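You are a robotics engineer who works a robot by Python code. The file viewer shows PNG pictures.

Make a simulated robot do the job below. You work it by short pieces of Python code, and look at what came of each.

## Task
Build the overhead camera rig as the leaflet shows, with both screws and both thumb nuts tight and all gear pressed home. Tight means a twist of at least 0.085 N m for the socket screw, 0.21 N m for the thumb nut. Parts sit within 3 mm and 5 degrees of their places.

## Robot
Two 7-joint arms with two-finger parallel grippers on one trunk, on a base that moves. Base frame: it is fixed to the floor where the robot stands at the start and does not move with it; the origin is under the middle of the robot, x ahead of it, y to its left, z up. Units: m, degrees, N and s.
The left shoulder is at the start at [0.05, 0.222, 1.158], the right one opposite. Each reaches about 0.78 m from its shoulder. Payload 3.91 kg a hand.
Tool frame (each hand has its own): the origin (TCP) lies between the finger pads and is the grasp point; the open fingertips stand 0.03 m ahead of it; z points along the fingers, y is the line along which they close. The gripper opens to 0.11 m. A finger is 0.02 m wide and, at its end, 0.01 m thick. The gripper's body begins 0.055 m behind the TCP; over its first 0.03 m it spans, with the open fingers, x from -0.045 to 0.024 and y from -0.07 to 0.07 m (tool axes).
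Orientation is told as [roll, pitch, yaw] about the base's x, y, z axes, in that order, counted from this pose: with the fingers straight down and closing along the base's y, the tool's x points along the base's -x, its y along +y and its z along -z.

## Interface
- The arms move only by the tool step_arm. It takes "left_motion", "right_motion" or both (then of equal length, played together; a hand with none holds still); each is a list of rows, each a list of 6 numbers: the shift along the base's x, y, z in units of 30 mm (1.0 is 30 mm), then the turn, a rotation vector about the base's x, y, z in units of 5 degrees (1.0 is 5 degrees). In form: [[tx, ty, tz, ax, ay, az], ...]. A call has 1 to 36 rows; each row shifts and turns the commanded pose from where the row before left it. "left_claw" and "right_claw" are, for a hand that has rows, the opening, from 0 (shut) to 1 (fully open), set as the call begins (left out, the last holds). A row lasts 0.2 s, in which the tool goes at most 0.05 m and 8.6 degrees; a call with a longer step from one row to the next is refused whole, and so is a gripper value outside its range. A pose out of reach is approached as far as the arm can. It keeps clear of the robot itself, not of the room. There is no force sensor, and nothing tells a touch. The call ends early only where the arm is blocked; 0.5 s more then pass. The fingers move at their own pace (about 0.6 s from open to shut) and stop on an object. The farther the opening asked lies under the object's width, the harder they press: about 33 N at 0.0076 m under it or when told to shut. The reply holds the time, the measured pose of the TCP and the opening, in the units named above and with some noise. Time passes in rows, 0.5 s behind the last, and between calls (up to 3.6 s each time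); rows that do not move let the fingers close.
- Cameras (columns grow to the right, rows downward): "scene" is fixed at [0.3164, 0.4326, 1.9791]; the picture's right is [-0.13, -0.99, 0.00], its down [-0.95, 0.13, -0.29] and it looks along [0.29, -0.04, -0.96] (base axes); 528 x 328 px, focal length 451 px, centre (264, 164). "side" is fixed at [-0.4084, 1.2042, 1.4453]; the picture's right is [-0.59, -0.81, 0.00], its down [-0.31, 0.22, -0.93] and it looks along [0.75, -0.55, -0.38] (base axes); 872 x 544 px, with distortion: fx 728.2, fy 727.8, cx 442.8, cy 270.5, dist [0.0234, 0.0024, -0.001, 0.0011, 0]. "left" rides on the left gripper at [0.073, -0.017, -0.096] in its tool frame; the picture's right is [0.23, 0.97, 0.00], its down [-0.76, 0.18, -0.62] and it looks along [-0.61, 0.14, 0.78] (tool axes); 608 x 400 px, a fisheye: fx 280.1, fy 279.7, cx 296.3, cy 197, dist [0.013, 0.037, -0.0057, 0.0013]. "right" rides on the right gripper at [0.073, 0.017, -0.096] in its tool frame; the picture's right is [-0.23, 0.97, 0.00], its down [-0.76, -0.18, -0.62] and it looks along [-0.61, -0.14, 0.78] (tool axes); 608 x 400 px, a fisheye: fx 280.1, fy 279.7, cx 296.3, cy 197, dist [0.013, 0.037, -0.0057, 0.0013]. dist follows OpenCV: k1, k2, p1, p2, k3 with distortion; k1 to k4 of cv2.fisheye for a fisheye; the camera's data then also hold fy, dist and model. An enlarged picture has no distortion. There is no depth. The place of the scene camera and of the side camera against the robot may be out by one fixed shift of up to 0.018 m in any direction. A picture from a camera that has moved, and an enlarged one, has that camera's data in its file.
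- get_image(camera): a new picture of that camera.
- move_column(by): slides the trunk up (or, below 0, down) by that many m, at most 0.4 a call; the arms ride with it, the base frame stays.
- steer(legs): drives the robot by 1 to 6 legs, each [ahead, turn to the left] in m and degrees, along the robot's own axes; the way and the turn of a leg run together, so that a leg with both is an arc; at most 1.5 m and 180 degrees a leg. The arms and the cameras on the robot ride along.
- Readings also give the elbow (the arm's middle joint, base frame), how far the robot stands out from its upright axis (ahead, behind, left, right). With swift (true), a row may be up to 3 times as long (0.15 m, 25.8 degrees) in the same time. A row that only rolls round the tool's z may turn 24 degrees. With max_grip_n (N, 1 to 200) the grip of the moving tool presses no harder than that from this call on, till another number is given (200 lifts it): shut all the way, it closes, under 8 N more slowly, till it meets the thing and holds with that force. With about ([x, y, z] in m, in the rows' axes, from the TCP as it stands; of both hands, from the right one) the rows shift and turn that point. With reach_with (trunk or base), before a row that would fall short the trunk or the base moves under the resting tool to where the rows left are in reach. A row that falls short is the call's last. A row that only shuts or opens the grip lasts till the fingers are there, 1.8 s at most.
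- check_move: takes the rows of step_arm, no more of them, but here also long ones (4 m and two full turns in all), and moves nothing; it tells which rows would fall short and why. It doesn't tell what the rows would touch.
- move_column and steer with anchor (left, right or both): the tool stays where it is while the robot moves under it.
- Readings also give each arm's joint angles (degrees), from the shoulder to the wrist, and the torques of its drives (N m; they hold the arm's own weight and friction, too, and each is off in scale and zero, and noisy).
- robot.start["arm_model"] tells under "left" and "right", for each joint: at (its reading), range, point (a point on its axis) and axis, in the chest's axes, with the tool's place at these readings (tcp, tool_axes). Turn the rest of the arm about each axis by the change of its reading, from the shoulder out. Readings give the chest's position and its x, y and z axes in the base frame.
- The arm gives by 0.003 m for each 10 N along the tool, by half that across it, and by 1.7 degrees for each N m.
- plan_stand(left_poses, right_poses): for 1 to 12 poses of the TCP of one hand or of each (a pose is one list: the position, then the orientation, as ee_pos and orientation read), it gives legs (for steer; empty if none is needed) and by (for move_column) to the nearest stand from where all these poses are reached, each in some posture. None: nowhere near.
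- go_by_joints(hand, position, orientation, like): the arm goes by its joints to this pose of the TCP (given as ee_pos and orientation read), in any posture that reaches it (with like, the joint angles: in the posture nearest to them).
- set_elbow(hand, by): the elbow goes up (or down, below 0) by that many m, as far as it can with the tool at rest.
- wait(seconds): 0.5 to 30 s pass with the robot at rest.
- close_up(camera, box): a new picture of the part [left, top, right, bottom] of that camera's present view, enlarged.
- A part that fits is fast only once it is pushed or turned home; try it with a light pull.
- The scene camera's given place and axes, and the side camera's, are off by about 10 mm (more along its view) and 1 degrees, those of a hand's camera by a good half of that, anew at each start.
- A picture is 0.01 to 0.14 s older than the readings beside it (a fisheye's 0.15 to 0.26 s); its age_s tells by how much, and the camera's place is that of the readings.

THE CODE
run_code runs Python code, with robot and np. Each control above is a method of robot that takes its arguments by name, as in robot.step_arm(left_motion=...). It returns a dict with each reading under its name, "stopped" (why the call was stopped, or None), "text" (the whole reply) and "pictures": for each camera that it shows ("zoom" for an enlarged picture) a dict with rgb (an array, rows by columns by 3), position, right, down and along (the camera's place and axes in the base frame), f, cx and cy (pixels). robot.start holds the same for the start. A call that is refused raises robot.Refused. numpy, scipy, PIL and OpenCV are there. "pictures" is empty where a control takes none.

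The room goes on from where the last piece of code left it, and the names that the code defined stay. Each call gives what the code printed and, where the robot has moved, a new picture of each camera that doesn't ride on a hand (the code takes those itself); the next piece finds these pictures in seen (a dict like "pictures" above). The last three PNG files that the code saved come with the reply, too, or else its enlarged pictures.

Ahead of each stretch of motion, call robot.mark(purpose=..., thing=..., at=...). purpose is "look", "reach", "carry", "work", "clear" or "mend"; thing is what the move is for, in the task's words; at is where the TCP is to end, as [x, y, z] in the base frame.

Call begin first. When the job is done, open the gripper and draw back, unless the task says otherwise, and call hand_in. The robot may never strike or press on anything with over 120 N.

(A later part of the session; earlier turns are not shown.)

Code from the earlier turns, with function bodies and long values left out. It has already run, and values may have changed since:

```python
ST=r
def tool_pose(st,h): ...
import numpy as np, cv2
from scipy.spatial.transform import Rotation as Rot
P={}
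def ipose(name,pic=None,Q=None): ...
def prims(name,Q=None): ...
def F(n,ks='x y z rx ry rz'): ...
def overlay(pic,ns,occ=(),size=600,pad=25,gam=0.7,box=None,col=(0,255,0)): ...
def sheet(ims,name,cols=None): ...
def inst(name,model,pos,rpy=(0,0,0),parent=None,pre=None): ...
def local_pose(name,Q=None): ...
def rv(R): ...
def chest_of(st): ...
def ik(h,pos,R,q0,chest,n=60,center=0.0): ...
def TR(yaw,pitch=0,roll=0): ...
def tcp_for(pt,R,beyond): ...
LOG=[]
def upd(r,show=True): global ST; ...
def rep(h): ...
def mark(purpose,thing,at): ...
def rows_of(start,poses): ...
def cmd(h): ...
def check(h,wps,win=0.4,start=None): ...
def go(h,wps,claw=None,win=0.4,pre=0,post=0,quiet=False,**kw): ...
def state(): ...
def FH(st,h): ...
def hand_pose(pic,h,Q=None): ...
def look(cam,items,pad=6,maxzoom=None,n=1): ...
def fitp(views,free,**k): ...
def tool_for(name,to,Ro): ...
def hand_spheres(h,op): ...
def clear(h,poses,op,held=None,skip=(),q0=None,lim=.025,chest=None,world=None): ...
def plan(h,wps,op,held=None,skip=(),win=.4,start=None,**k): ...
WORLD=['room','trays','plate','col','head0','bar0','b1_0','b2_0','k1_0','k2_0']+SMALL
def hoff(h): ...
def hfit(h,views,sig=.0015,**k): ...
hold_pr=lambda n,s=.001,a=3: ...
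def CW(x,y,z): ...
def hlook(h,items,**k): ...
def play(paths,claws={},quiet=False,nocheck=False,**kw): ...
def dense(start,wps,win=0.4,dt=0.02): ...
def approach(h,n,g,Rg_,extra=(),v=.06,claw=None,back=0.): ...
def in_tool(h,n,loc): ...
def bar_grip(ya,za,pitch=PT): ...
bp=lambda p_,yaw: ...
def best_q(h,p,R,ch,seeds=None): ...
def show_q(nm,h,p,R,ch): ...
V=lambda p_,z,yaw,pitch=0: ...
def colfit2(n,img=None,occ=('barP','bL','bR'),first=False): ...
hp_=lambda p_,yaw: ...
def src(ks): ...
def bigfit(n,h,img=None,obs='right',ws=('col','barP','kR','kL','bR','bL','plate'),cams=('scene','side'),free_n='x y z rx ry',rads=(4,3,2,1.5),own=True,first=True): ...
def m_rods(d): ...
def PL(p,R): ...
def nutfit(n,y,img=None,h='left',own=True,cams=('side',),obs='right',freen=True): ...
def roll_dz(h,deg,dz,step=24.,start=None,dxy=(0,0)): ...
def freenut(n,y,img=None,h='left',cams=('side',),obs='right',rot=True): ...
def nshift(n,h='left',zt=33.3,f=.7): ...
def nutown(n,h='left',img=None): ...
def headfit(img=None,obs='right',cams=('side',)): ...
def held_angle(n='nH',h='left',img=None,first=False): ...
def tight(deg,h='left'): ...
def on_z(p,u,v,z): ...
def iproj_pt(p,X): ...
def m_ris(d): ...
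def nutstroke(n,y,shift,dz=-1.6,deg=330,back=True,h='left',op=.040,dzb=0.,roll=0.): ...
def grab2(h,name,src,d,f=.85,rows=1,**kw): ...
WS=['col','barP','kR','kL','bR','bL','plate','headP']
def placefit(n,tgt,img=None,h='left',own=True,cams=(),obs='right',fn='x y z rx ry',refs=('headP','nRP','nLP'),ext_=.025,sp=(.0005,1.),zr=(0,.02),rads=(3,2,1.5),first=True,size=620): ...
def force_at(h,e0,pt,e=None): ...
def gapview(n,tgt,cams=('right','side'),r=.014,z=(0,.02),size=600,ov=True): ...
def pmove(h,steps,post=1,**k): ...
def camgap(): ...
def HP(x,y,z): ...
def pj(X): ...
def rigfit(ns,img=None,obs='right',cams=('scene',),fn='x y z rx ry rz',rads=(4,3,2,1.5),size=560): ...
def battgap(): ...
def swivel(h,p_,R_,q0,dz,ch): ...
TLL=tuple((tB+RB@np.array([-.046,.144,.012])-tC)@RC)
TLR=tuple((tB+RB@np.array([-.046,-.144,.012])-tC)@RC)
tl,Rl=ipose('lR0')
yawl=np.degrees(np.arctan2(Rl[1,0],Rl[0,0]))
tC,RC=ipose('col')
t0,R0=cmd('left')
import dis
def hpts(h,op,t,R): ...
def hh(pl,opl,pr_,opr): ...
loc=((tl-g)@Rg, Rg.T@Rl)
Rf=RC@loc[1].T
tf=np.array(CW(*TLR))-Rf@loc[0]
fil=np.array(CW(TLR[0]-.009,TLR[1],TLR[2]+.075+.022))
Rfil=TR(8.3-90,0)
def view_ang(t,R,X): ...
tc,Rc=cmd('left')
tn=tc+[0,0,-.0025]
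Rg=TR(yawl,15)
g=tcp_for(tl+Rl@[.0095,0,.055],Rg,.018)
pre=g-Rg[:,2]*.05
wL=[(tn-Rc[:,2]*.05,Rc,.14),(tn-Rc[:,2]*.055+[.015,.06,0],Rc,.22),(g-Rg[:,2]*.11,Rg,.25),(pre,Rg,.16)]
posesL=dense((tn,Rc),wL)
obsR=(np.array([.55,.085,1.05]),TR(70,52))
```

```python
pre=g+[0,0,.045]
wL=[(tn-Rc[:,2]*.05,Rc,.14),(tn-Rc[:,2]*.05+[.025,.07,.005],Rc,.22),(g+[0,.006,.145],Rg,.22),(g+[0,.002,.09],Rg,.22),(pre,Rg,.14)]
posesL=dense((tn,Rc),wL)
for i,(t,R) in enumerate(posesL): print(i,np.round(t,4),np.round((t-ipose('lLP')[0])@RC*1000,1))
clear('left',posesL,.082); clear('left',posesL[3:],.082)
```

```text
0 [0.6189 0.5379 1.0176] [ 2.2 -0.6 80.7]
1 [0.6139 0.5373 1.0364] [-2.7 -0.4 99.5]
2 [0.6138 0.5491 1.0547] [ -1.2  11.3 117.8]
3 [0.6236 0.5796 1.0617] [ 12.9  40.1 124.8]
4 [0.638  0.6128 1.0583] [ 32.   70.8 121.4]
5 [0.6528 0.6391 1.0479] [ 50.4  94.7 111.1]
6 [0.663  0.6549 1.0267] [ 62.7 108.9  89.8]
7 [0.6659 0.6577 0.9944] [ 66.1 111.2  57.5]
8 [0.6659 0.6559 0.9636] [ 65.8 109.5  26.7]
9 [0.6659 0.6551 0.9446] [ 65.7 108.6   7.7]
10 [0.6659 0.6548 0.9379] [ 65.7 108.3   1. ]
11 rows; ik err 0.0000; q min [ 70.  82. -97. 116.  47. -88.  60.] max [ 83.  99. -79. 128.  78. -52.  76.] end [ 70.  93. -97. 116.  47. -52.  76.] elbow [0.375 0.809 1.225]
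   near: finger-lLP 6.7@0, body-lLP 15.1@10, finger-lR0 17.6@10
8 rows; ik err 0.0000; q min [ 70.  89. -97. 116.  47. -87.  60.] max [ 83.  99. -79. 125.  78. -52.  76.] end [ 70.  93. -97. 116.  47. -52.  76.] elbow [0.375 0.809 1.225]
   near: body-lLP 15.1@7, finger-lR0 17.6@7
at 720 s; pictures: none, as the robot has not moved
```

```python
mark('clear','left light',tn-Rc[:,2]*.05)
play({'left':[(tn,Rc)]},{},quiet=True)
play({'left':[(tn,Rc)]+posesL[:2]},{'left':.082},quiet=True)
mark('reach','right light',pre)
pR=dense(cmd('right'),[(*obsR,.12)])
play({'left':posesL[2:]+posesL[-1:]*2,'right':pR})
wp,im=approach('left','lR0',g,Rg)
print(np.round(wp[0]-cmd('left')[0],4), np.round(in_tool('left','lR0',[.0095,0,.055]),2))
ims=[im]; rigfit(['lLP'],ims,cams=('side',)); sheet(ims,'a.png',3)
```

```text
t=723.8 left [0.6653, 0.6541, 0.9356] [-2.2, -30.1, 15.3] op=0.0825 q=[66.2, 93.4, -92.9, 116.2, 47.0, -52.2, 76.8] tq=[4.56, 3.54, 4.78, 0.15, -0.36, 0.22, -0.01] chest=[0.1479, 0.3356, 1.2256]
   meas-cmd mm [-0.62 -0.66 -2.32] deg [  0.76 -15.23   8.63]
t=723.8 right [0.5492, 0.0844, 1.0493] [-16.1, -65.8, 90.7] op=0.0457 q=[49.0, 44.3, -49.1, 91.3, 121.2, -66.1, -74.8] tq=[11.73, 2.58, 5.38, 2.11, 0.81, 0.2, 0.0] chest=[0.1479, 0.3356, 1.2256]
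   meas-cmd mm [-0.8 -0.6 -0.7] deg [ 12.09 -10.5    6.75]
hand-cmd [0.18 4.1  4.36]
[-0.0002 -0.0041 -0.0494] [33.69 -0.81 56.25]
lLP [-45.32 143.84 106.29] [-0.01 -0.39  0.04]
at 724 s; pictures: scene, side, a.png
```

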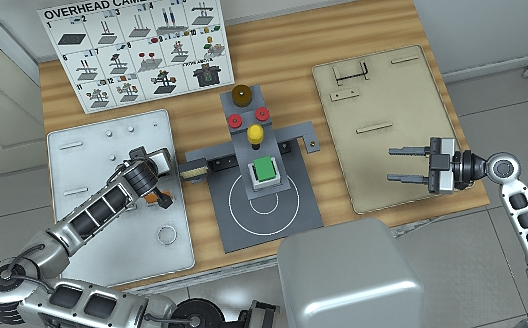

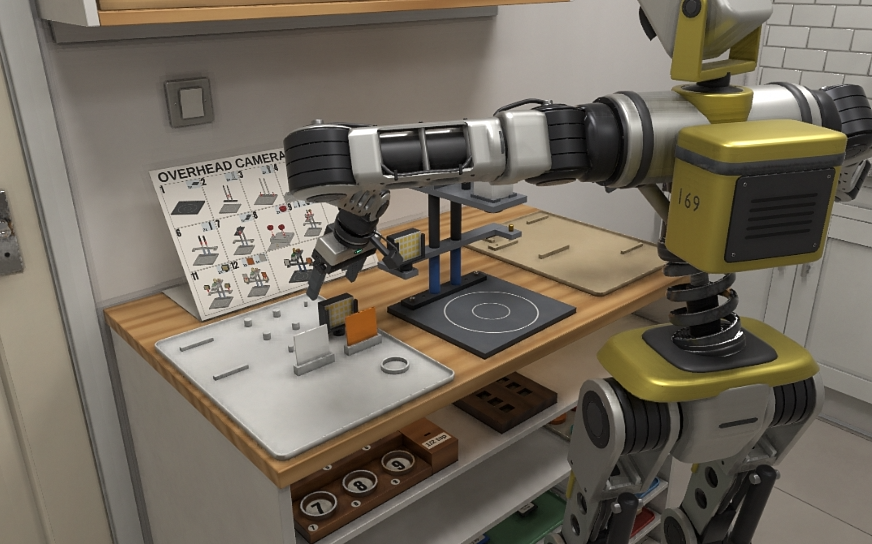

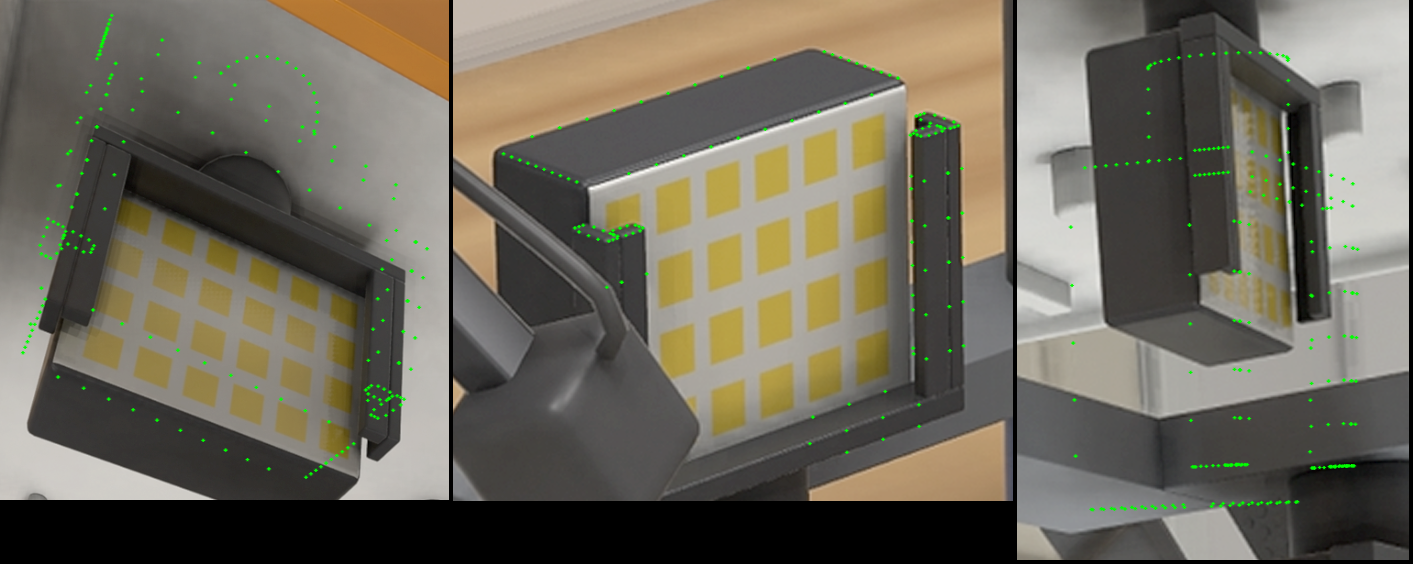

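```python
print(np.round(R0,3))
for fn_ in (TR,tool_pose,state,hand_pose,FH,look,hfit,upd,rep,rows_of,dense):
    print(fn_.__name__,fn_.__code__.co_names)
```

```text
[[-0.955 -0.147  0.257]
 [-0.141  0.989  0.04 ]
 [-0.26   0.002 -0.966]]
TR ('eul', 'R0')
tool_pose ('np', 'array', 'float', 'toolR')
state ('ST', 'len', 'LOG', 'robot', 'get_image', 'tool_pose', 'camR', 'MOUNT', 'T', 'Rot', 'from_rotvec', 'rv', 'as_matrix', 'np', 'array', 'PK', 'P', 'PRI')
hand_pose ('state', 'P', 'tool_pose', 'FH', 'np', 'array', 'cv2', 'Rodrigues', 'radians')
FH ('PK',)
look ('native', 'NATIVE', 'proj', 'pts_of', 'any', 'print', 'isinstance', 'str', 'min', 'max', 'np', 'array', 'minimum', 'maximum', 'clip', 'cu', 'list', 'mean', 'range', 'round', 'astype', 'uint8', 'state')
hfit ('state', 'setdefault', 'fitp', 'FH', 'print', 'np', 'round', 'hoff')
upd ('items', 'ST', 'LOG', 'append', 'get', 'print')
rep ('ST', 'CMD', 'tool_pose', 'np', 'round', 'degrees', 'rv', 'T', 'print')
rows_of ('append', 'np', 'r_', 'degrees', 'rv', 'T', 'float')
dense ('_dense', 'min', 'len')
at 724 s; pictures: none, as the robot has not moved
```

```python
R0=np.diag([-1.,1.,-1.])
import types
mine=set('f loc pre g t R q e er pts hs hh fil t0 up w k v i tl Rl tc Rc tn wp im ims ps pit dz q2 tf Rf fn_ obsR pR posesL wL hpts view_ang yawl Rg Rg_ g_ Rfil dis inspect cKDTree tC RC p'.split())
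def gl(code):
    s=set(i_.argval for i_ in dis.get_instructions(code) if i_.opname=='LOAD_GLOBAL')
    for c in code.co_consts:
        if isinstance(c,types.CodeType): s|=gl(c)
    return s
USED={}
for n_,o in list(globals().items()):
    if isinstance(o,types.FunctionType) and o.__globals__ is globals():
        for x in gl(o.__code__):
            if x in globals() and not callable(globals()[x]) and not isinstance(globals()[x],types.ModuleType): USED.setdefault(x,[]).append(n_)
print({k_:v_[:4] for k_,v_ in USED.items() if k_ in mine})
print(sorted(USED))
rep('left'); rep('right')
print(state().keys(), state()['id'] if 'id' in state() else None)
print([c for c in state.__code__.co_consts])
```

```text
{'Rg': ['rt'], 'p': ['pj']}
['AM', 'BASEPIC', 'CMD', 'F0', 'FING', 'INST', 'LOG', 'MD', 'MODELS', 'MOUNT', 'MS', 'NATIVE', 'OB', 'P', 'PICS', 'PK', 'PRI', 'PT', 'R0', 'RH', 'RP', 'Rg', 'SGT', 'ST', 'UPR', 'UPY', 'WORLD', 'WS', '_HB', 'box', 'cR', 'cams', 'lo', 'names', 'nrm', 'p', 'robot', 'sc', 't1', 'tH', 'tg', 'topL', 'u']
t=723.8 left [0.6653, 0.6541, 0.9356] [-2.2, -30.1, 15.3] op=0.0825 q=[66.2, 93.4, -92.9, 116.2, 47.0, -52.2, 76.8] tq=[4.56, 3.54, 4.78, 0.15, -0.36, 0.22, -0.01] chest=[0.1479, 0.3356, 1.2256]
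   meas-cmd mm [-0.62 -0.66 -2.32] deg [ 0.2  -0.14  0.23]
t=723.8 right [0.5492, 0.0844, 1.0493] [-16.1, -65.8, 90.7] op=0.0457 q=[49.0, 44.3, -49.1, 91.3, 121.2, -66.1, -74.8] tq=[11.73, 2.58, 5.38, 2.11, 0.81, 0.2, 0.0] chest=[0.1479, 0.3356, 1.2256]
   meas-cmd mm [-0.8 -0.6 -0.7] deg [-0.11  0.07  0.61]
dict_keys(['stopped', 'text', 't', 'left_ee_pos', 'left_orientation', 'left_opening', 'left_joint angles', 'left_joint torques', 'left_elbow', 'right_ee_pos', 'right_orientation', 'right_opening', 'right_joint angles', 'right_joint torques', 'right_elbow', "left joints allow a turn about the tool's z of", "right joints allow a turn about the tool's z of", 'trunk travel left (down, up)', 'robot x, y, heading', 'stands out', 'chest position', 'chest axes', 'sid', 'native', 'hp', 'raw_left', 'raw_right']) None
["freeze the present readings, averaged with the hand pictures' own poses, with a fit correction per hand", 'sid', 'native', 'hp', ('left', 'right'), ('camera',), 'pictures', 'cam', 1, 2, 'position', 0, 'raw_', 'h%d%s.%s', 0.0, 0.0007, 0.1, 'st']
at 724 s; pictures: none, as the robot has not moved
```

```python
print(ST['sid'], len(LOG))
import opcode
print([ (i_.opname,i_.argval) for i_ in dis.get_instructions(state)][:30])
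old=ST['sid']
for k_ in ('sid','native','hp','raw_left','raw_right'): ST.pop(k_,None)
inst('lLP','light',TLL,parent='col')
S=state(); print(S['sid'],[P[k_] for k_ in FH(S,'left')],[P[k_] for k_ in FH(S,'right')])
print(hoff('left')*1000,hoff('right')*1000, ipose('lR0')[0], ipose('col')[0], tC)
```

```text
390 390
[('RESUME', 0), ('LOAD_GLOBAL', 'ST'), ('STORE_FAST', 'st'), ('LOAD_CONST', 'sid'), ('LOAD_FAST', 'st'), ('CONTAINS_OP', 0), ('POP_JUMP_IF_FALSE', 30), ('LOAD_FAST', 'st'), ('RETURN_VALUE', None), ('LOAD_GLOBAL', 'len'), ('LOAD_GLOBAL', 'LOG'), ('CALL', 1), ('LOAD_FAST', 'st'), ('LOAD_CONST', 'sid'), ('STORE_SUBSCR', None), ('BUILD_MAP', 0), ('LOAD_FAST', 'st'), ('LOAD_CONST', 'native'), ('STORE_SUBSCR', None), ('BUILD_MAP', 0), ('LOAD_FAST', 'st'), ('LOAD_CONST', 'hp'), ('STORE_SUBSCR', None), ('LOAD_CONST', ('left', 'right')), ('GET_ITER', None), ('EXTENDED_ARG', 1), ('FOR_ITER', 650), ('STORE_FAST', 'h'), ('LOAD_GLOBAL', 'robot'), ('LOAD_ATTR', 'get_image')]
390 [0.0, 0.0, 0.0, 0.0, 0.0, 0.0] [0.0, 0.0, 0.0, 0.0, 0.0, 0.0]
[ 0.5355 -0.4881 -1.4657] [-0.142  -0.5073 -1.1391] [0.6653 0.6554 0.8223] [0.6831 0.4015 0.8306] [0.6831 0.4015 0.8306]
at 724 s; pictures: none, as the robot has not moved
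```

```python
for pit in (15,20,25,30):
    Rg=TR(yawl,pit); g=tcp_for(tl+Rl@[.0095,0,.055],Rg,.018)
    loc=((tl-g)@Rg, Rg.T@Rl); Rf=RC@loc[1].T; tf=np.array(CW(*TLR))-Rf@loc[0]
    print('=== pitch',pit,'g',np.round(g,4),'final',np.round(tf,4))
    clear('left',[(g+[0,0,z],Rg) for z in np.arange(.10,-.001,-.01)],.082,lim=.035)
    q,e,er,pts=ik('left',tf,Rf,np.array(ST['left_joint angles']),chest_of(ST),n=200)
    for dz in(1.215-pts[3][2],1.25-pts[3][2]):
        q2=swivel('left',tf,Rf,q,dz,chest_of(ST)); clear('left',[(tf,Rf)],.066,q0=q2,lim=.04)
Rg=TR(yawl,20); g=tcp_for(tl+Rl@[.0095,0,.055],Rg,.018)
wp,im=approach('left','lR0',g,Rg,extra=['orange0'])
print(np.round(wp[0]-cmd('left')[0],4), np.round(in_tool('left','lR0',[.0095,0,.055]),2))
ims=[im]; rigfit(['lLP'],ims,cams=('side',)); sheet(ims,'a.png',3)
```

```text
=== pitch 15 g [0.6701 0.6559 0.8947] final [0.662  0.2537 1.0096]
11 rows; ik err 0.0000; q min [ 65.  86. -92. 102.  69. -70.  45.] max [ 73.  92. -83. 109.  77. -53.  50.] end [ 65.  86. -92. 102.  69. -53.  50.] elbow [0.406 0.793 1.208]
   near: finger-lR0 7.3@10, body-lLP 21.9@9
1 rows; ik err 0.0000; q min [ 88.  25. -93.  90.  73. -87.  94.] max [ 88.  25. -93.  90.  73. -87.  94.] end [ 88.  25. -93.  90.  73. -87.  94.] elbow [0.569 0.531 1.215]
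   near: fore-windP 11.8@0, fore-micP 24.2@0, body-headP 39.3@0
1 rows; ik err 0.0000; q min [  96.   24. -104.   90.   80.  -79.   96.] max [  96.   24. -104.   90.   80.  -79.   96.] end [  96.   24. -104.   90.   80.  -79.   96.] elbow [0.568 0.526 1.25 ]
   near: fore-windP 27.5@0, body-headP 39.3@0, fore-micP 39.9@0
=== pitch 20 g [0.6686 0.6558 0.8942] final [0.6605 0.2535 1.0091]
11 rows; ik err 0.0000; q min [ 64.  88. -93. 106.  62. -65.  49.] max [ 73.  95. -84. 113.  72. -49.  57.] end [ 64.  88. -93. 106.  62. -49.  57.] elbow [0.398 0.797 1.211]
   near: finger-lR0 6.9@10, body-lLP 21.8@6, finger-lLP 31.4@4
1 rows; ik err 0.0000; q min [ 88.  24. -95.  93.  68. -87.  98.] max [ 88.  24. -95.  93.  68. -87.  98.] end [ 88.  24. -95.  93.  68. -87.  98.] elbow [0.569 0.53  1.215]
   near: fore-windP 13.7@0, fore-micP 25.7@0, fore-battP 38.0@0, body-headP 39.3@0
1 rows; ik err 0.0000; q min [  96.   23. -105.   93.   75.  -80.  101.] max [  96.   23. -105.   93.   75.  -80.  101.] end [  96.   23. -105.   93.   75.  -80.  101.] elbow [0.568 0.525 1.25 ]
   near: fore-windP 29.4@0, body-headP 39.3@0
=== pitch 25 g [0.6672 0.6556 0.8936] final [0.6591 0.2533 1.0085]
11 rows; ik err 0.0000; q min [ 63.  89. -95. 109.  52. -61.  53.] max [ 72.  97. -85. 116.  66. -46.  64.] end [ 63.  89. -95. 109.  52. -46.  64.] elbow [0.392 0.8   1.214]
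   near: finger-lR0 6.5@10, body-lLP 20.3@8, finger-lLP 27.9@4
1 rows; ik err 0.0000; q min [ 88.  24. -96.  96.  63. -88. 102.] max [ 88.  24. -96.  96.  63. -88. 102.] end [ 88.  24. -96.  96.  63. -88. 102.] elbow [0.569 0.528 1.215]
   near: fore-windP 16.2@0, fore-micP 27.6@0, fore-battP 34.1@0, body-headP 39.3@0, finger-barP 40.0@0
1 rows; ik err 0.0000; q min [  96.   23. -106.   96.   69.  -81.  105.] max [  96.   23. -106.   96.   69.  -81.  105.] end [  96.   23. -106.   96.   69.  -81.  105.] elbow [0.568 0.522 1.25 ]
   near: fore-windP 31.0@0, body-headP 39.3@0, finger-barP 40.0@0
=== pitch 30 g [0.6658 0.6555 0.8929] final [0.6577 0.2531 1.0078]
11 rows; ik err 0.0000; q min [ 63.  90. -97. 111.  42. -56.  58.] max [ 71.  99. -87. 119.  58. -43.  73.] end [ 63.  90. -97. 111.  42. -43.  73.] elbow [0.387 0.802 1.215]
   near: finger-lR0 6.2@10, body-lLP 19.3@7, finger-lLP 25.2@4
1 rows; ik err 0.0000; q min [ 88.  23. -98.  98.  58. -89. 106.] max [ 88.  23. -98.  98.  58. -89. 106.] end [ 88.  23. -98.  98.  58. -89. 106.] elbow [0.569 0.525 1.215]
   near: fore-windP 19.1@0, fore-battP 29.4@0, fore-micP 29.7@0, body-headP 39.3@0, finger-barP 39.9@0
1 rows; ik err 0.0000; q min [  96.   22. -108.   98.   64.  -83.  109.] max [  96.   22. -108.   98.   64.  -83.  109.] end [  96.   22. -108.   98.   64.  -83.  109.] elbow [0.568 0.517 1.25 ]
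   near: fore-windP 32.6@0, body-headP 39.3@0, finger-barP 39.9@0
hand-cmd [-0.24 -0.84 -1.68]
[ 0.003   0.0018 -0.042 ] [21.43  2.2  55.63]
lLP [-46.22 144.56 106.58] [ 0.02 -0.3   0.12]
at 724 s; pictures: a.png
```

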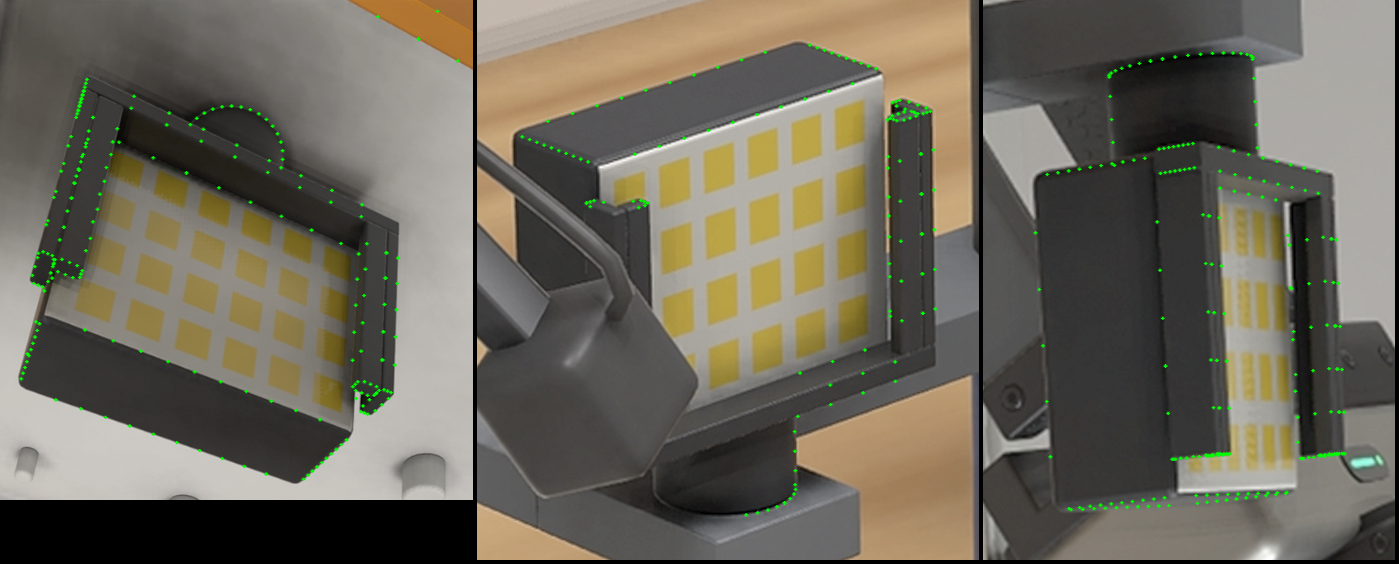

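```python
for pr_ in prims('light'): print(pr_)
print({k_:v_ for k_,v_ in P.items() if k_.startswith('lt') or k_.startswith('light')})
```

```text
Traceback (most recent call last):
  File "code350", line 1, in <module>
    for pr_ in prims('light'): print(pr_)
               ~~~~~^^^^^^^^^
KeyError: 'light'
at 724 s; pictures: none, as the robot has not moved
```

```python
for pr_ in prims('lR0'): print(pr_)
tc,Rc=cmd('left')
wD=[(tc+(wp[0]-tc)*[1,1,.3],wp[1],.07),(wp[0],wp[1],.07)]
ps=dense((tc,Rc),wD)
for t,R in ps: print(np.round(t,4),np.round(np.degrees(rv(R@wp[1].T)),1))
for i in range(len(ps)): clear('left',ps[i:i+1],.082,lim=.02)
print('hh',hh((tf,Rf),.082,cmd('right'),.046))
```

```text
('box', np.float64(-0.006769395463747304), np.float64(0.014737310720966283), np.float64(-0.031443724929591715), np.float64(0.031443724929591715), np.float64(0.016773858956855583), np.float64(0.06753104504928818), 'tbv')
('cyl', 0, 0, np.float64(0.011619381100646732), 0, np.float64(0.016773858956855583), 'bs', 4)
('box', np.float64(-0.014209443370549772), np.float64(-0.006769395463747304), np.float64(-0.03487502872986614), np.float64(0.03487502872986614), np.float64(0.016219813878814177), np.float64(0.01971628805667211), 'tb', 8)
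('box', np.float64(-0.014209443370549772), np.float64(-0.006769395463747304), np.float64(0.032049784951793385), np.float64(0.03487502872986614), np.float64(0.01971628805667211), np.float64(0.06191215908712492), 'tv', 3)
('box', np.float64(-0.014209443370549772), np.float64(-0.011374275084966952), np.float64(0.02727191640734404), np.float64(0.032049784951793385), np.float64(0.01971628805667211), np.float64(0.06191215908712492), 'tv', 3)
('box', np.float64(-0.014209443370549772), np.float64(-0.006769395463747304), np.float64(-0.03487502872986614), np.float64(-0.032049784951793385), np.float64(0.01971628805667211), np.float64(0.06191215908712492), 'tv', 3)
('box', np.float64(-0.014209443370549772), np.float64(-0.011374275084966952), np.float64(-0.032049784951793385), np.float64(-0.02727191640734404), np.float64(0.01971628805667211), np.float64(0.06191215908712492), 'tv', 3)
[0.6664 0.655  0.9361] [-0.2 -8.8  7.3]
[0.6676 0.6558 0.9308] [-0.1 -4.7  3.9]
[0.6686 0.6564 0.9215] [-0.  -1.   0.8]
[0.6689 0.6566 0.9092] [-0. -0.  0.]
[0.6689 0.6566 0.8994] [-0.  0.  0.]
[0.6689 0.6566 0.8959] [-0.  0.  0.]
1 rows; ik err 0.0000; q min [ 66.  93. -92. 115.  50. -52.  72.] max [ 66.  93. -92. 115.  50. -52.  72.] end [ 66.  93. -92. 115.  50. -52.  72.] elbow [0.375 0.807 1.224]
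   near: finger-lR0 16.3@0, body-lLP 16.5@0
1 rows; ik err 0.0000; q min [ 67.  92. -92. 112.  58. -52.  63.] max [ 67.  92. -92. 112.  58. -52.  63.] end [ 67.  92. -92. 112.  58. -52.  63.] elbow [0.38  0.805 1.222]
   near: finger-lR0 12.9@0, body-lLP 19.7@0
1 rows; ik err 0.0000; q min [ 67.  91. -92. 109.  63. -53.  56.] max [ 67.  91. -92. 109.  63. -53.  56.] end [ 67.  91. -92. 109.  63. -53.  56.] elbow [0.387 0.802 1.218]
   near: finger-lR0 9.0@0
1 rows; ik err 0.0000; q min [ 66.  89. -93. 107.  64. -51.  54.] max [ 66.  89. -93. 107.  64. -51.  54.] end [ 66.  89. -93. 107.  64. -51.  54.] elbow [0.393 0.799 1.215]
   near: finger-lR0 8.8@0
1 rows; ik err 0.0000; q min [ 65.  89. -94. 106.  63. -50.  55.] max [ 65.  89. -94. 106.  63. -50.  55.] end [ 65.  89. -94. 106.  63. -50.  55.] elbow [0.396 0.798 1.213]
   near: finger-lR0 7.2@0
1 rows; ik err 0.0000; q min [ 65.  88. -94. 105.  62. -49.  56.] max [ 65.  88. -94. 105.  62. -49.  56.] end [ 65.  88. -94. 105.  62. -49.  56.] elbow [0.397 0.797 1.212]
   near: finger-lR0 6.4@0
hh 71.48097759190524
at 724 s; pictures: none, as the robot has not moved
```

```python
mark('reach','right light',wp[0])
go('left',wD,post=1)
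wp2,im=approach('left','lR0',g,Rg)
d=in_tool('left','lR0',[.0095,0,.055]); print(np.round(d,2), np.round(np.degrees(rv(wp2[1]@cmd('left')[1].T)),2))
sheet([im],'a.png',1)
```

```text
t=725.6 left [0.6679, 0.6572, 0.8941] [0.3, -19.8, 5.3] op=0.0825 q=[63.5, 88.1, -93.0, 105.7, 61.8, -49.5, 56.1] tq=[6.35, 3.93, 5.21, 0.6, -0.14, 0.11, 0.0] chest=[0.1479, 0.3356, 1.2256]
   meas-cmd mm [-0.99  0.6  -1.83] deg [ 0.4   0.   -0.15]
hand-cmd [-0.93  0.22 -1.7 ]
[-0.64 -1.14 18.18] [-0.12 -0.27  0.28]
at 726 s; pictures: scene, side, a.png
```

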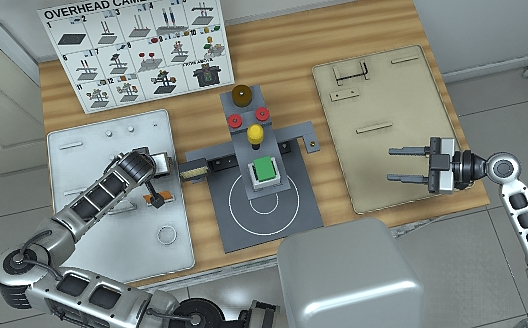

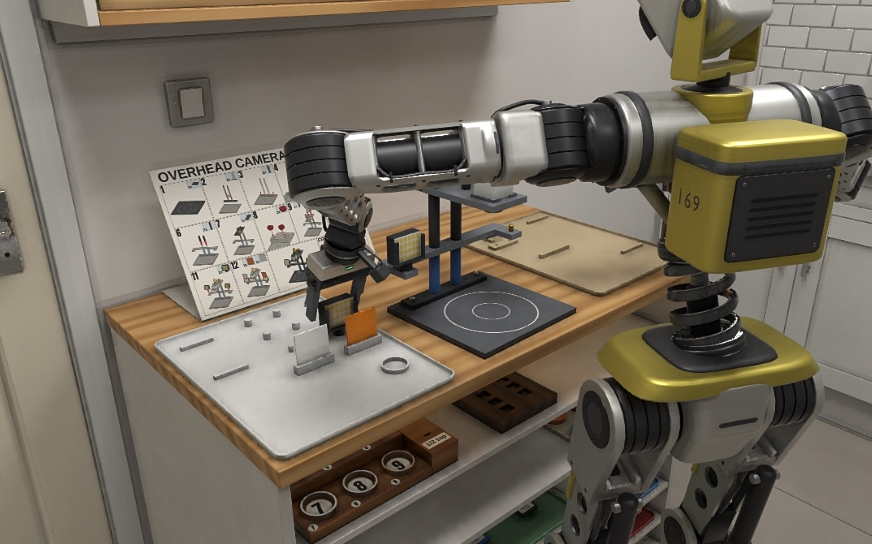

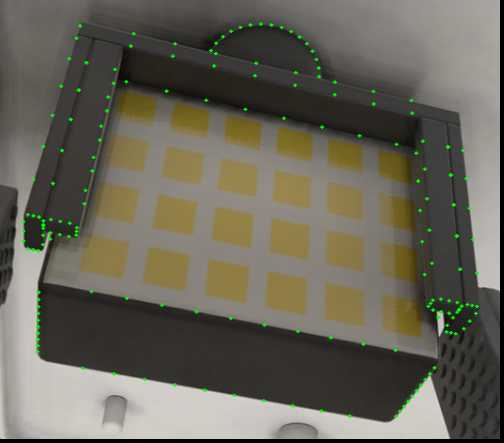

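```python
mark('reach','right light',cmd('left')[0])
grab2('left','lR','lR0',(d[0],d[1]),rows=2)
S=state(); p_=hlook('left',['lR'],pad=12,n=2)
fitp([(p_,['lR'])],F('lR'),rads=(-6,3,2,1.5),occ=['lR'],prior=hold_pr('lR',.001,1.5),verbose=False)
print(np.round(local_pose('lR')[0]*1000,2),np.round(local_pose('lL')[0]*1000,2),ipose('lR')[0], np.round(np.degrees(rv(ipose('lR')[1])),2))
sheet([overlay(p_,['lR'],size=600)],'a.png',1)
```

```text
opening 0.0634
[27.43 -0.16 66.45] [22.26  0.07 68.83] [0.6653 0.6557 0.8226] [ 0.03 -0.08  5.68]
at 727 s; pictures: scene, side, a.png
```

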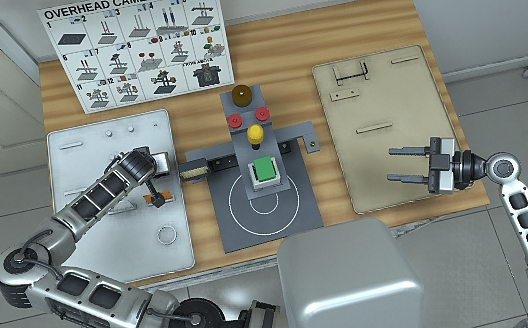

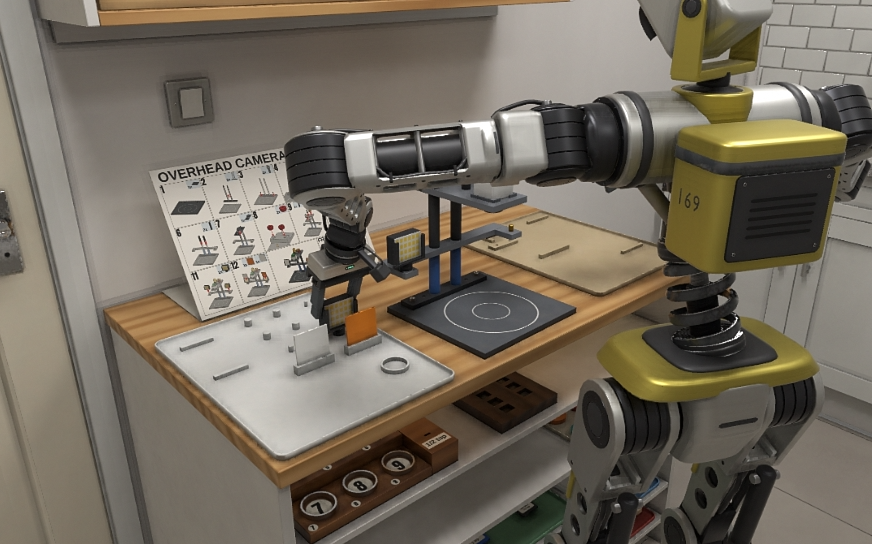

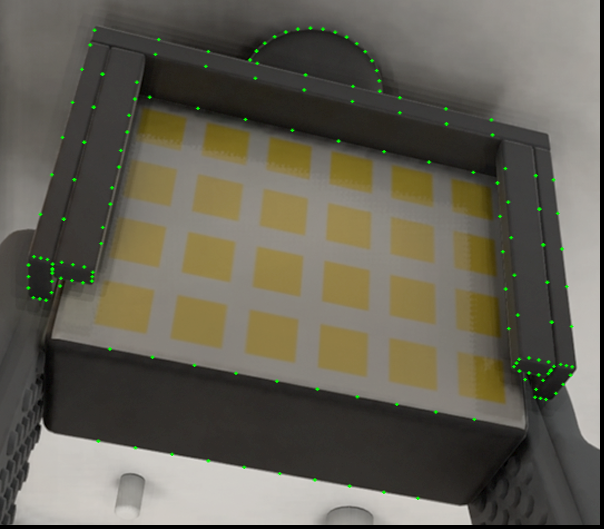

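```python
print(ST['trunk travel left (down, up)'])
tc,Rc=cmd('left'); th,Rh=hand_pose(None,'left'); ho=hoff('left')
tf,Rf=tool_for('lR',CW(*TLR),RC); Rfc=Rf@Rh.T@Rc; tfc=tf-np.array([-.0005,0,-.0012])
print(np.round(tf,4),np.round(ho*1000,2))
def at_col(x,y,z): return np.array(CW(x,y,z))+(tfc-np.array(CW(*TLR)))
wC=[(tc+[0,0,.035],Rc,.08),(tc+[-.01,.004,.16],Rfc,.22),(at_col(-.075,.17,.275),Rfc,.25),(at_col(-.11,.06,.325),Rfc,.25),(at_col(-.11,-.07,.325),Rfc,.25),(at_col(-.07,-.145,.28),Rfc,.22),(at_col(TLR[0],TLR[1],.20),Rfc,.18)]
plan('left',wC,.0634,held='lR',lim=.04)
ps=dense((tc,Rc),wC)
print([np.round((t-tC)@RC*1000).astype(int).tolist() for t,_ in ps])
print(min(hh(p_,.064,cmd('right'),.046) for p_ in ps[-8:]))
check('left',wC)
```

```text
[-0.469, 0.013]
[0.6606 0.2534 1.009 ] [-0.93  0.22 -1.7 ]
21 rows; ik err 0.0012; q min [  64.   23.  -92.   92.   63. -114.   49.] max [109.  97. -60. 129.  98. -50. 100.] end [ 96.  24. -87.  92.  76. -97.  94.] elbow [0.568 0.531 1.256]
   near: held-trays 6.2@0, held-room 12.0@0, body-lLP 22.2@0, held-windP 29.5@13, held-micP 36.4@13, held-battP 37.3@13, held-lLP 37.4@6, body-barP 37.4@0, finger-lLP 39.5@1
[[23, 254, 70], [23, 254, 82], [23, 254, 102], [20, 255, 136], [17, 257, 178], [10, 254, 219], [-7, 238, 255], [-29, 214, 288], [-52, 190, 320], [-71, 161, 348], [-86, 123, 369], [-98, 83, 387], [-105, 40, 396], [-106, -6, 398], [-104, -51, 396], [-95, -90, 385], [-78, -123, 365], [-63, -142, 339], [-53, -144, 307], [-46, -144, 282], [-43, -143, 273]]
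128.19780558372165
21 rows; every row is in reach
    0 [ 64.  88. -92. 106.  63. -50.  55.] err 0.0000 elbow [0.396 0.798 1.213]
    4 [ 73.  96. -82. 114.  73. -68.  49.] err 0.0000 elbow [0.364 0.811 1.232]
    8 [  88.   90.  -64.  128.   87. -100.   64.] err 0.0000 elbow [0.391 0.8   1.234]
    12 [ 109.   54.  -72.  122.   98. -114.   95.] err 0.0001 elbow [0.516 0.683 1.294]
    16 [ 105.   25.  -81.   96.   86. -107.   96.] err 0.0000 elbow [0.559 0.539 1.301]
    20 [ 96.  24. -87.  92.  76. -97.  94.] err 0.0000 elbow [0.568 0.531 1.256]
at 727 s; pictures: scene, side
```

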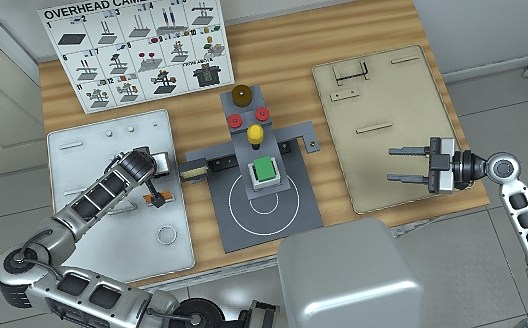

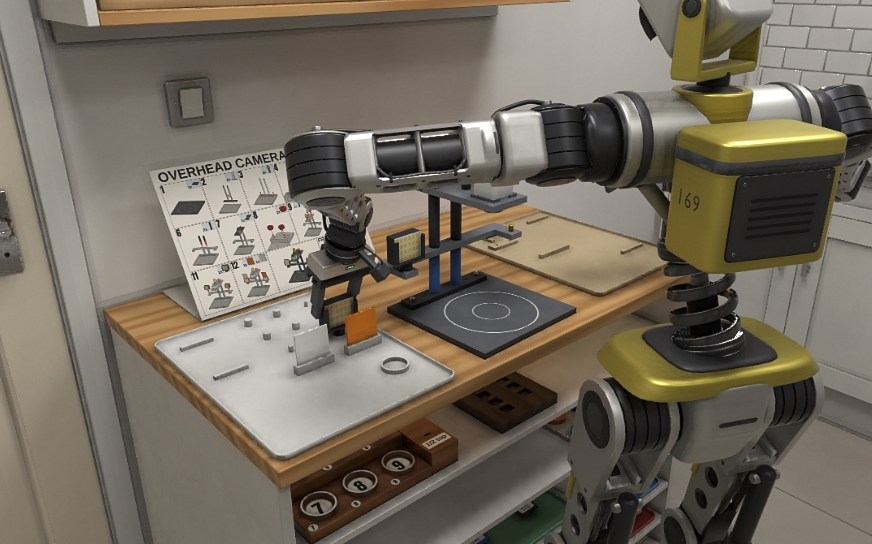

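```python
print([j['range'] for j in robot.start['arm_model']['left']['joints']] if 'joints' in robot.start['arm_model']['left'] else robot.start['arm_model']['left'].keys())
def rot(ax,deg): return Rot.from_rotvec(np.radians(deg)*np.array(ax,float)).as_matrix()
for a_,b_ in((0,0),(-8,8),(-12,10),(0,12)):
    Rm=rot([1,0,0],a_)@rot([0,1,0],-b_)@Rfc; Rm2=rot([1,0,0],a_/2)@rot([0,1,0],-b_/2)@Rfc
    wC=[(tc+[0,0,.035],Rc,.08),(tc+[-.005,.004,.16],Rfc,.22),(at_col(-.06,.17,.27),Rm2,.25),(at_col(-.11,.06,.318),Rm,.25),(at_col(-.11,-.07,.318),Rm,.25),(at_col(-.07,-.145,.28),Rm2,.22),(at_col(TLR[0],TLR[1],.20),Rfc,.18)]
    print(a_,b_); plan('left',wC,.0634,held='lR',lim=.04)
```

```text
dict_keys(['at', 'range', 'point', 'axis', 'slides', 'tcp', 'tool_axes'])
0 0
21 rows; ik err 0.0010; q min [  64.   23.  -92.   92.   63. -114.   49.] max [107.  96. -60. 127.  97. -50. 100.] end [ 95.  24. -86.  92.  75. -97.  94.] elbow [0.568 0.53  1.252]
   near: held-trays 6.1@0, held-room 11.9@0, body-lLP 22.2@0, held-windP 27.6@13, held-battP 30.3@13, held-micP 34.4@13, body-barP 37.4@0, held-lLP 38.3@6, finger-lLP 39.5@1
-8 8
21 rows; ik err 0.0000; q min [  64.   24.  -92.   92.   63. -112.   49.] max [100.  97. -59. 132.  91. -50. 104.] end [  90.   24.  -80.   92.   71. -102.   93.] elbow [0.569 0.527 1.23 ]
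   near: held-trays 6.1@0, held-room 11.9@0, body-lLP 22.2@0, held-windP 23.0@13, held-battP 29.1@13, held-micP 29.7@13, body-barP 37.4@0, held-lLP 38.2@6, finger-lLP 39.5@1, finger-windP 39.8@14
-12 10
21 rows; ik err 0.0000; q min [  64.   24.  -92.   92.   63. -109.   49.] max [ 99.  97. -58. 134.  90. -50. 106.] end [  91.   24.  -80.   92.   71. -101.   93.] elbow [0.569 0.528 1.232]
   near: held-trays 6.1@0, held-room 11.9@0, held-windP 21.5@13, body-lLP 22.2@0, held-micP 29.5@12, held-battP 29.5@13, body-barP 37.4@0, finger-windP 38.0@14, held-lLP 38.1@6, finger-lLP 39.5@1
0 12
21 rows; ik err 0.0006; q min [  64.   23.  -92.   92.   63. -114.   49.] max [107.  96. -60. 134.  87. -50. 104.] end [ 94.  24. -84.  92.  74. -99.  94.] elbow [0.569 0.53  1.246]
   near: held-trays 6.1@0, held-room 11.9@0, held-windP 15.3@13, held-micP 22.0@13, body-lLP 22.2@0, held-battP 28.8@13, body-barP 37.4@0, held-lLP 38.5@6, finger-lLP 39.5@1
at 727 s; pictures: none, as the robot has not moved
```

```python
print(robot.start['arm_model']['left']['range'])
a_,b_=-15,0
Rm=rot([1,0,0],a_)@Rfc; Rm2=rot([1,0,0],a_/2)@Rfc
wC=[(tc+[0,0,.035],Rc,.08),(tc+[-.005,.004,.16],Rfc,.22),(at_col(-.06,.17,.27),Rm2,.25),(at_col(-.112,.07,.32),Rm,.25),(at_col(-.112,-.06,.32),Rm,.25),(at_col(-.07,-.14,.28),Rm2,.22),(at_col(TLR[0],TLR[1],.20),Rfc,.18)]
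plan('left',wC,.0634,held='lR',lim=.04); check('left',wC)
# clearance at the stop, even with a low elbow
q,e,er,pts=ik('left',wC[-1][0],wC[-1][1],np.array([90,24,-80,92,71,-102,93.]),chest_of(ST),n=200)
for ze in(1.17,1.2): clear('left',[wC[-1][:2]],.064,q0=swivel('left',wC[-1][0],wC[-1][1],q,ze-pts[3][2],chest_of(ST)),lim=.07)
```

```text
[[-66.0, 170.0], [-23.0, 147.0], [-147.0, 147.0], [2.0, 144.0], [-164.0, 164.0], [-115.0, 115.0], [-172.0, 172.0]]
21 rows; ik err 0.0000; q min [  64.   24.  -92.   92.   63. -105.   49.] max [ 99.  96. -58. 128.  99. -50. 102.] end [  92.   24.  -82.   92.   72. -100.   93.] elbow [0.569 0.529 1.239]
   near: held-trays 6.1@0, held-room 11.9@0, body-lLP 22.2@0, held-battP 31.9@13, held-windP 32.4@13, finger-windP 37.2@14, body-barP 37.4@0, held-lLP 37.9@6, finger-lLP 39.5@1
21 rows; every row is in reach
    0 [ 64.  88. -92. 106.  63. -50.  55.] err 0.0000 elbow [0.396 0.798 1.212]
    4 [ 73.  95. -82. 113.  73. -68.  49.] err 0.0000 elbow [0.366 0.81  1.231]
    8 [ 88.  92. -65. 125.  89. -94.  62.] err 0.0000 elbow [0.382 0.804 1.234]
    12 [  98.   63.  -59.  127.   98. -105.   95.] err 0.0000 elbow [0.499 0.717 1.257]
    16 [  98.   31.  -72.  102.   82. -104.   99.] err 0.0000 elbow [0.564 0.564 1.27 ]
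    20 [  92.   24.  -82.   92.   72. -100.   93.] err 0.0000 elbow [0.569 0.529 1.239]
1 rows; ik err 0.0000; q min [  77.   19.  -62.   92.   56. -114.   86.] max [  77.   19.  -62.   92.   56. -114.   86.] end [  77.   19.  -62.   92.   56. -114.   86.] elbow [0.564 0.508 1.17 ]
   near: fore-windP 23.4@0, fore-micP 34.4@0, fore-battP 38.6@0, fore-camP 49.9@0, finger-headP 55.0@0, finger-nRP 60.0@0, finger-col 66.8@0
1 rows; ik err 0.0000; q min [  83.   22.  -71.   92.   64. -108.   90.] max [  83.   22.  -71.   92.   64. -108.   90.] end [  83.   22.  -71.   92.   64. -108.   90.] elbow [0.568 0.52  1.2  ]
   near: fore-windP 40.0@0, fore-micP 52.3@0, finger-headP 55.0@0, finger-nRP 60.0@0, fore-battP 61.6@0, finger-col 66.8@0
at 727 s; pictures: scene, side
```

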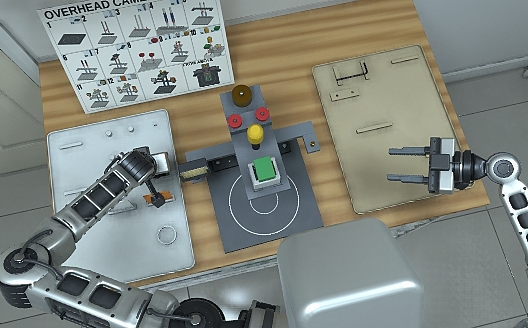

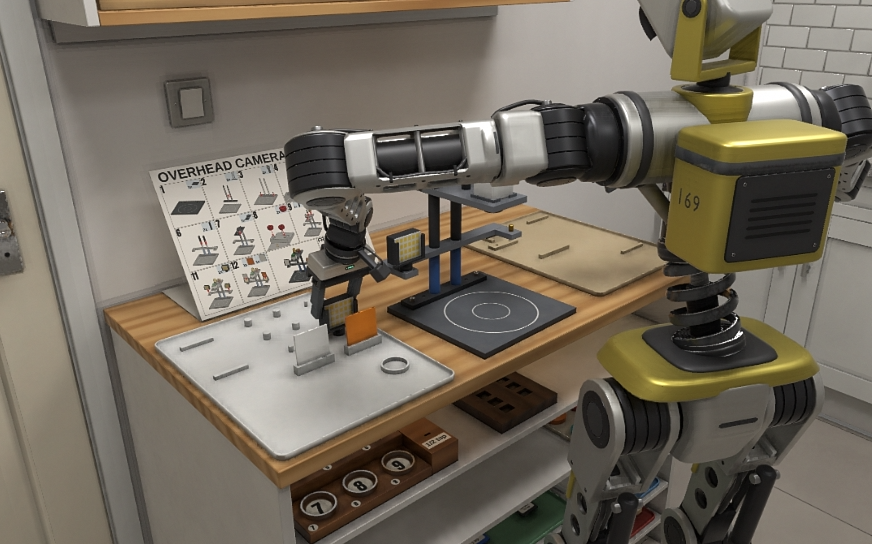

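```python
mark('carry','right light',wC[-1][0])
go('left',wC,post=1)
print(ST['left_elbow'])
q=np.array(ST['left_joint angles']); tc,Rc=cmd('left')
clear('left',[(tc+[0,0,-z],Rc) for z in np.arange(0,.1,.01)],.064,held='lR',q0=q,lim=.04)
```

```text
t=731.5 left [0.6602, 0.2529, 1.1001] [-0.1, -19.6, 8.2] op=0.0634 q=[93.6, 24.3, -85.2, 92.5, 73.8, -97.9, 94.3] tq=[13.53, 0.18, 5.34, -0.73, -0.36, 0.06, -0.09] chest=[0.1488, 0.3362, 1.2287]
   meas-cmd mm [-0.91 -0.49 -3.51] deg [0.04 0.08 0.02]
[0.5712, 0.5317, 1.2476]
10 rows; ik err 0.0000; q min [ 85.  24. -91.  92.  66. -98.  94.] max [ 94.  25. -85.  93.  74. -90.  97.] end [ 85.  25. -91.  93.  66. -90.  97.] elbow [0.569 0.532 1.206]
   near: held-barP 4.5@9, fore-windP 11.3@9, fore-micP 23.2@9, fore-battP 36.1@9, body-headP 39.3@9
at 732 s; pictures: scene, side
```

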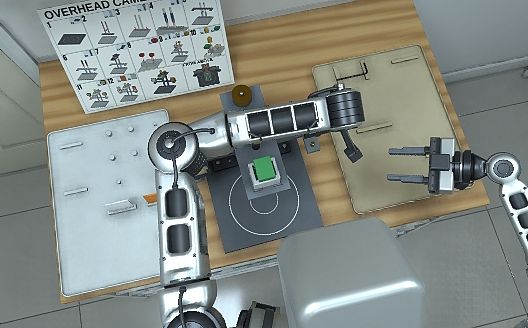

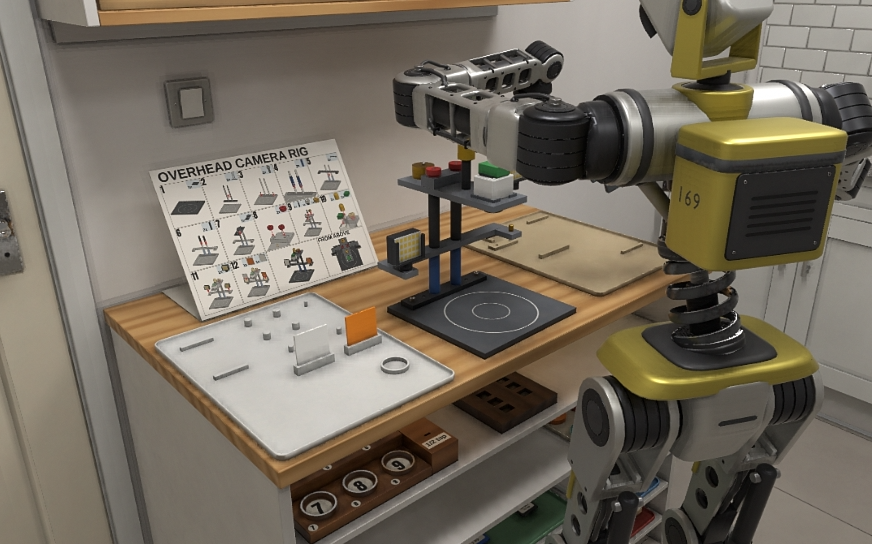

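```python
mark('carry','right light',tfc)
r_=robot.set_elbow(hand='left',by=.045); upd(r_); rep('left'); print(ST['left_elbow'], r_['stopped'])
q=np.array(ST['left_joint angles']); tc,Rc=cmd('left')
clear('left',[(tc+[0,0,-z],Rc) for z in np.arange(0,.1,.01)],.064,held='lR',q0=q,lim=.04)
S=state(); p_=look('right',['headP','barP','plate'],pad=8,n=2); occ=[x for x in WORLD if x not in('room','trays')]+['lR']
fitp([(p_,WS)],FH(S,'right'),rads=(-8,4,3,2),occ=occ,verbose=False)
print(WS,[round(P[k_],4) for k_ in FH(S,'right')])
ims=[overlay(p_,WS+['lR'],size=900,occ=occ)]
pz=look('right',['windP',CW(-.056,0,.42),CW(-.1,0,.3)],pad=20,n=1); ims.append(overlay(pz,['windP','battP'],size=700,occ=occ,box=(0,0,pz['rgb'].shape[1],pz['rgb'].shape[0])))
sheet(ims,'a.png',2)
```

```text
t=732.4 left [0.6605, 0.2533, 1.0996] [0.0, -19.6, 8.3] op=0.0634 q=[103.6, 24.0, -98.6, 92.5, 82.7, -88.5, 96.3] tq=[13.7, -0.16, 5.92, -1.21, -0.19, -0.1, -0.09] chest=[0.1488, 0.3362, 1.2289]
   meas-cmd mm [-0.61 -0.09 -4.01] deg [0.14 0.09 0.15]
[0.5614, 0.5304, 1.2897] None
10 rows; ik err 0.0000; q min [  95.   23. -104.   92.   75.  -89.   96.] max [104.  24. -98.  93.  83. -81. 100.] end [  95.   23. -104.   93.   75.  -81.  100.] elbow [0.569 0.526 1.251]
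   near: held-barP 4.5@9, fore-windP 31.1@9, body-headP 39.3@9
['col', 'barP', 'kR', 'kL', 'bR', 'bL', 'plate', 'headP'] [np.float64(0.0004), np.float64(-0.001), np.float64(0.0009), np.float64(-0.0827), np.float64(-0.1225), np.float64(-0.0347)]
at 732 s; pictures: scene, side, a.png
```

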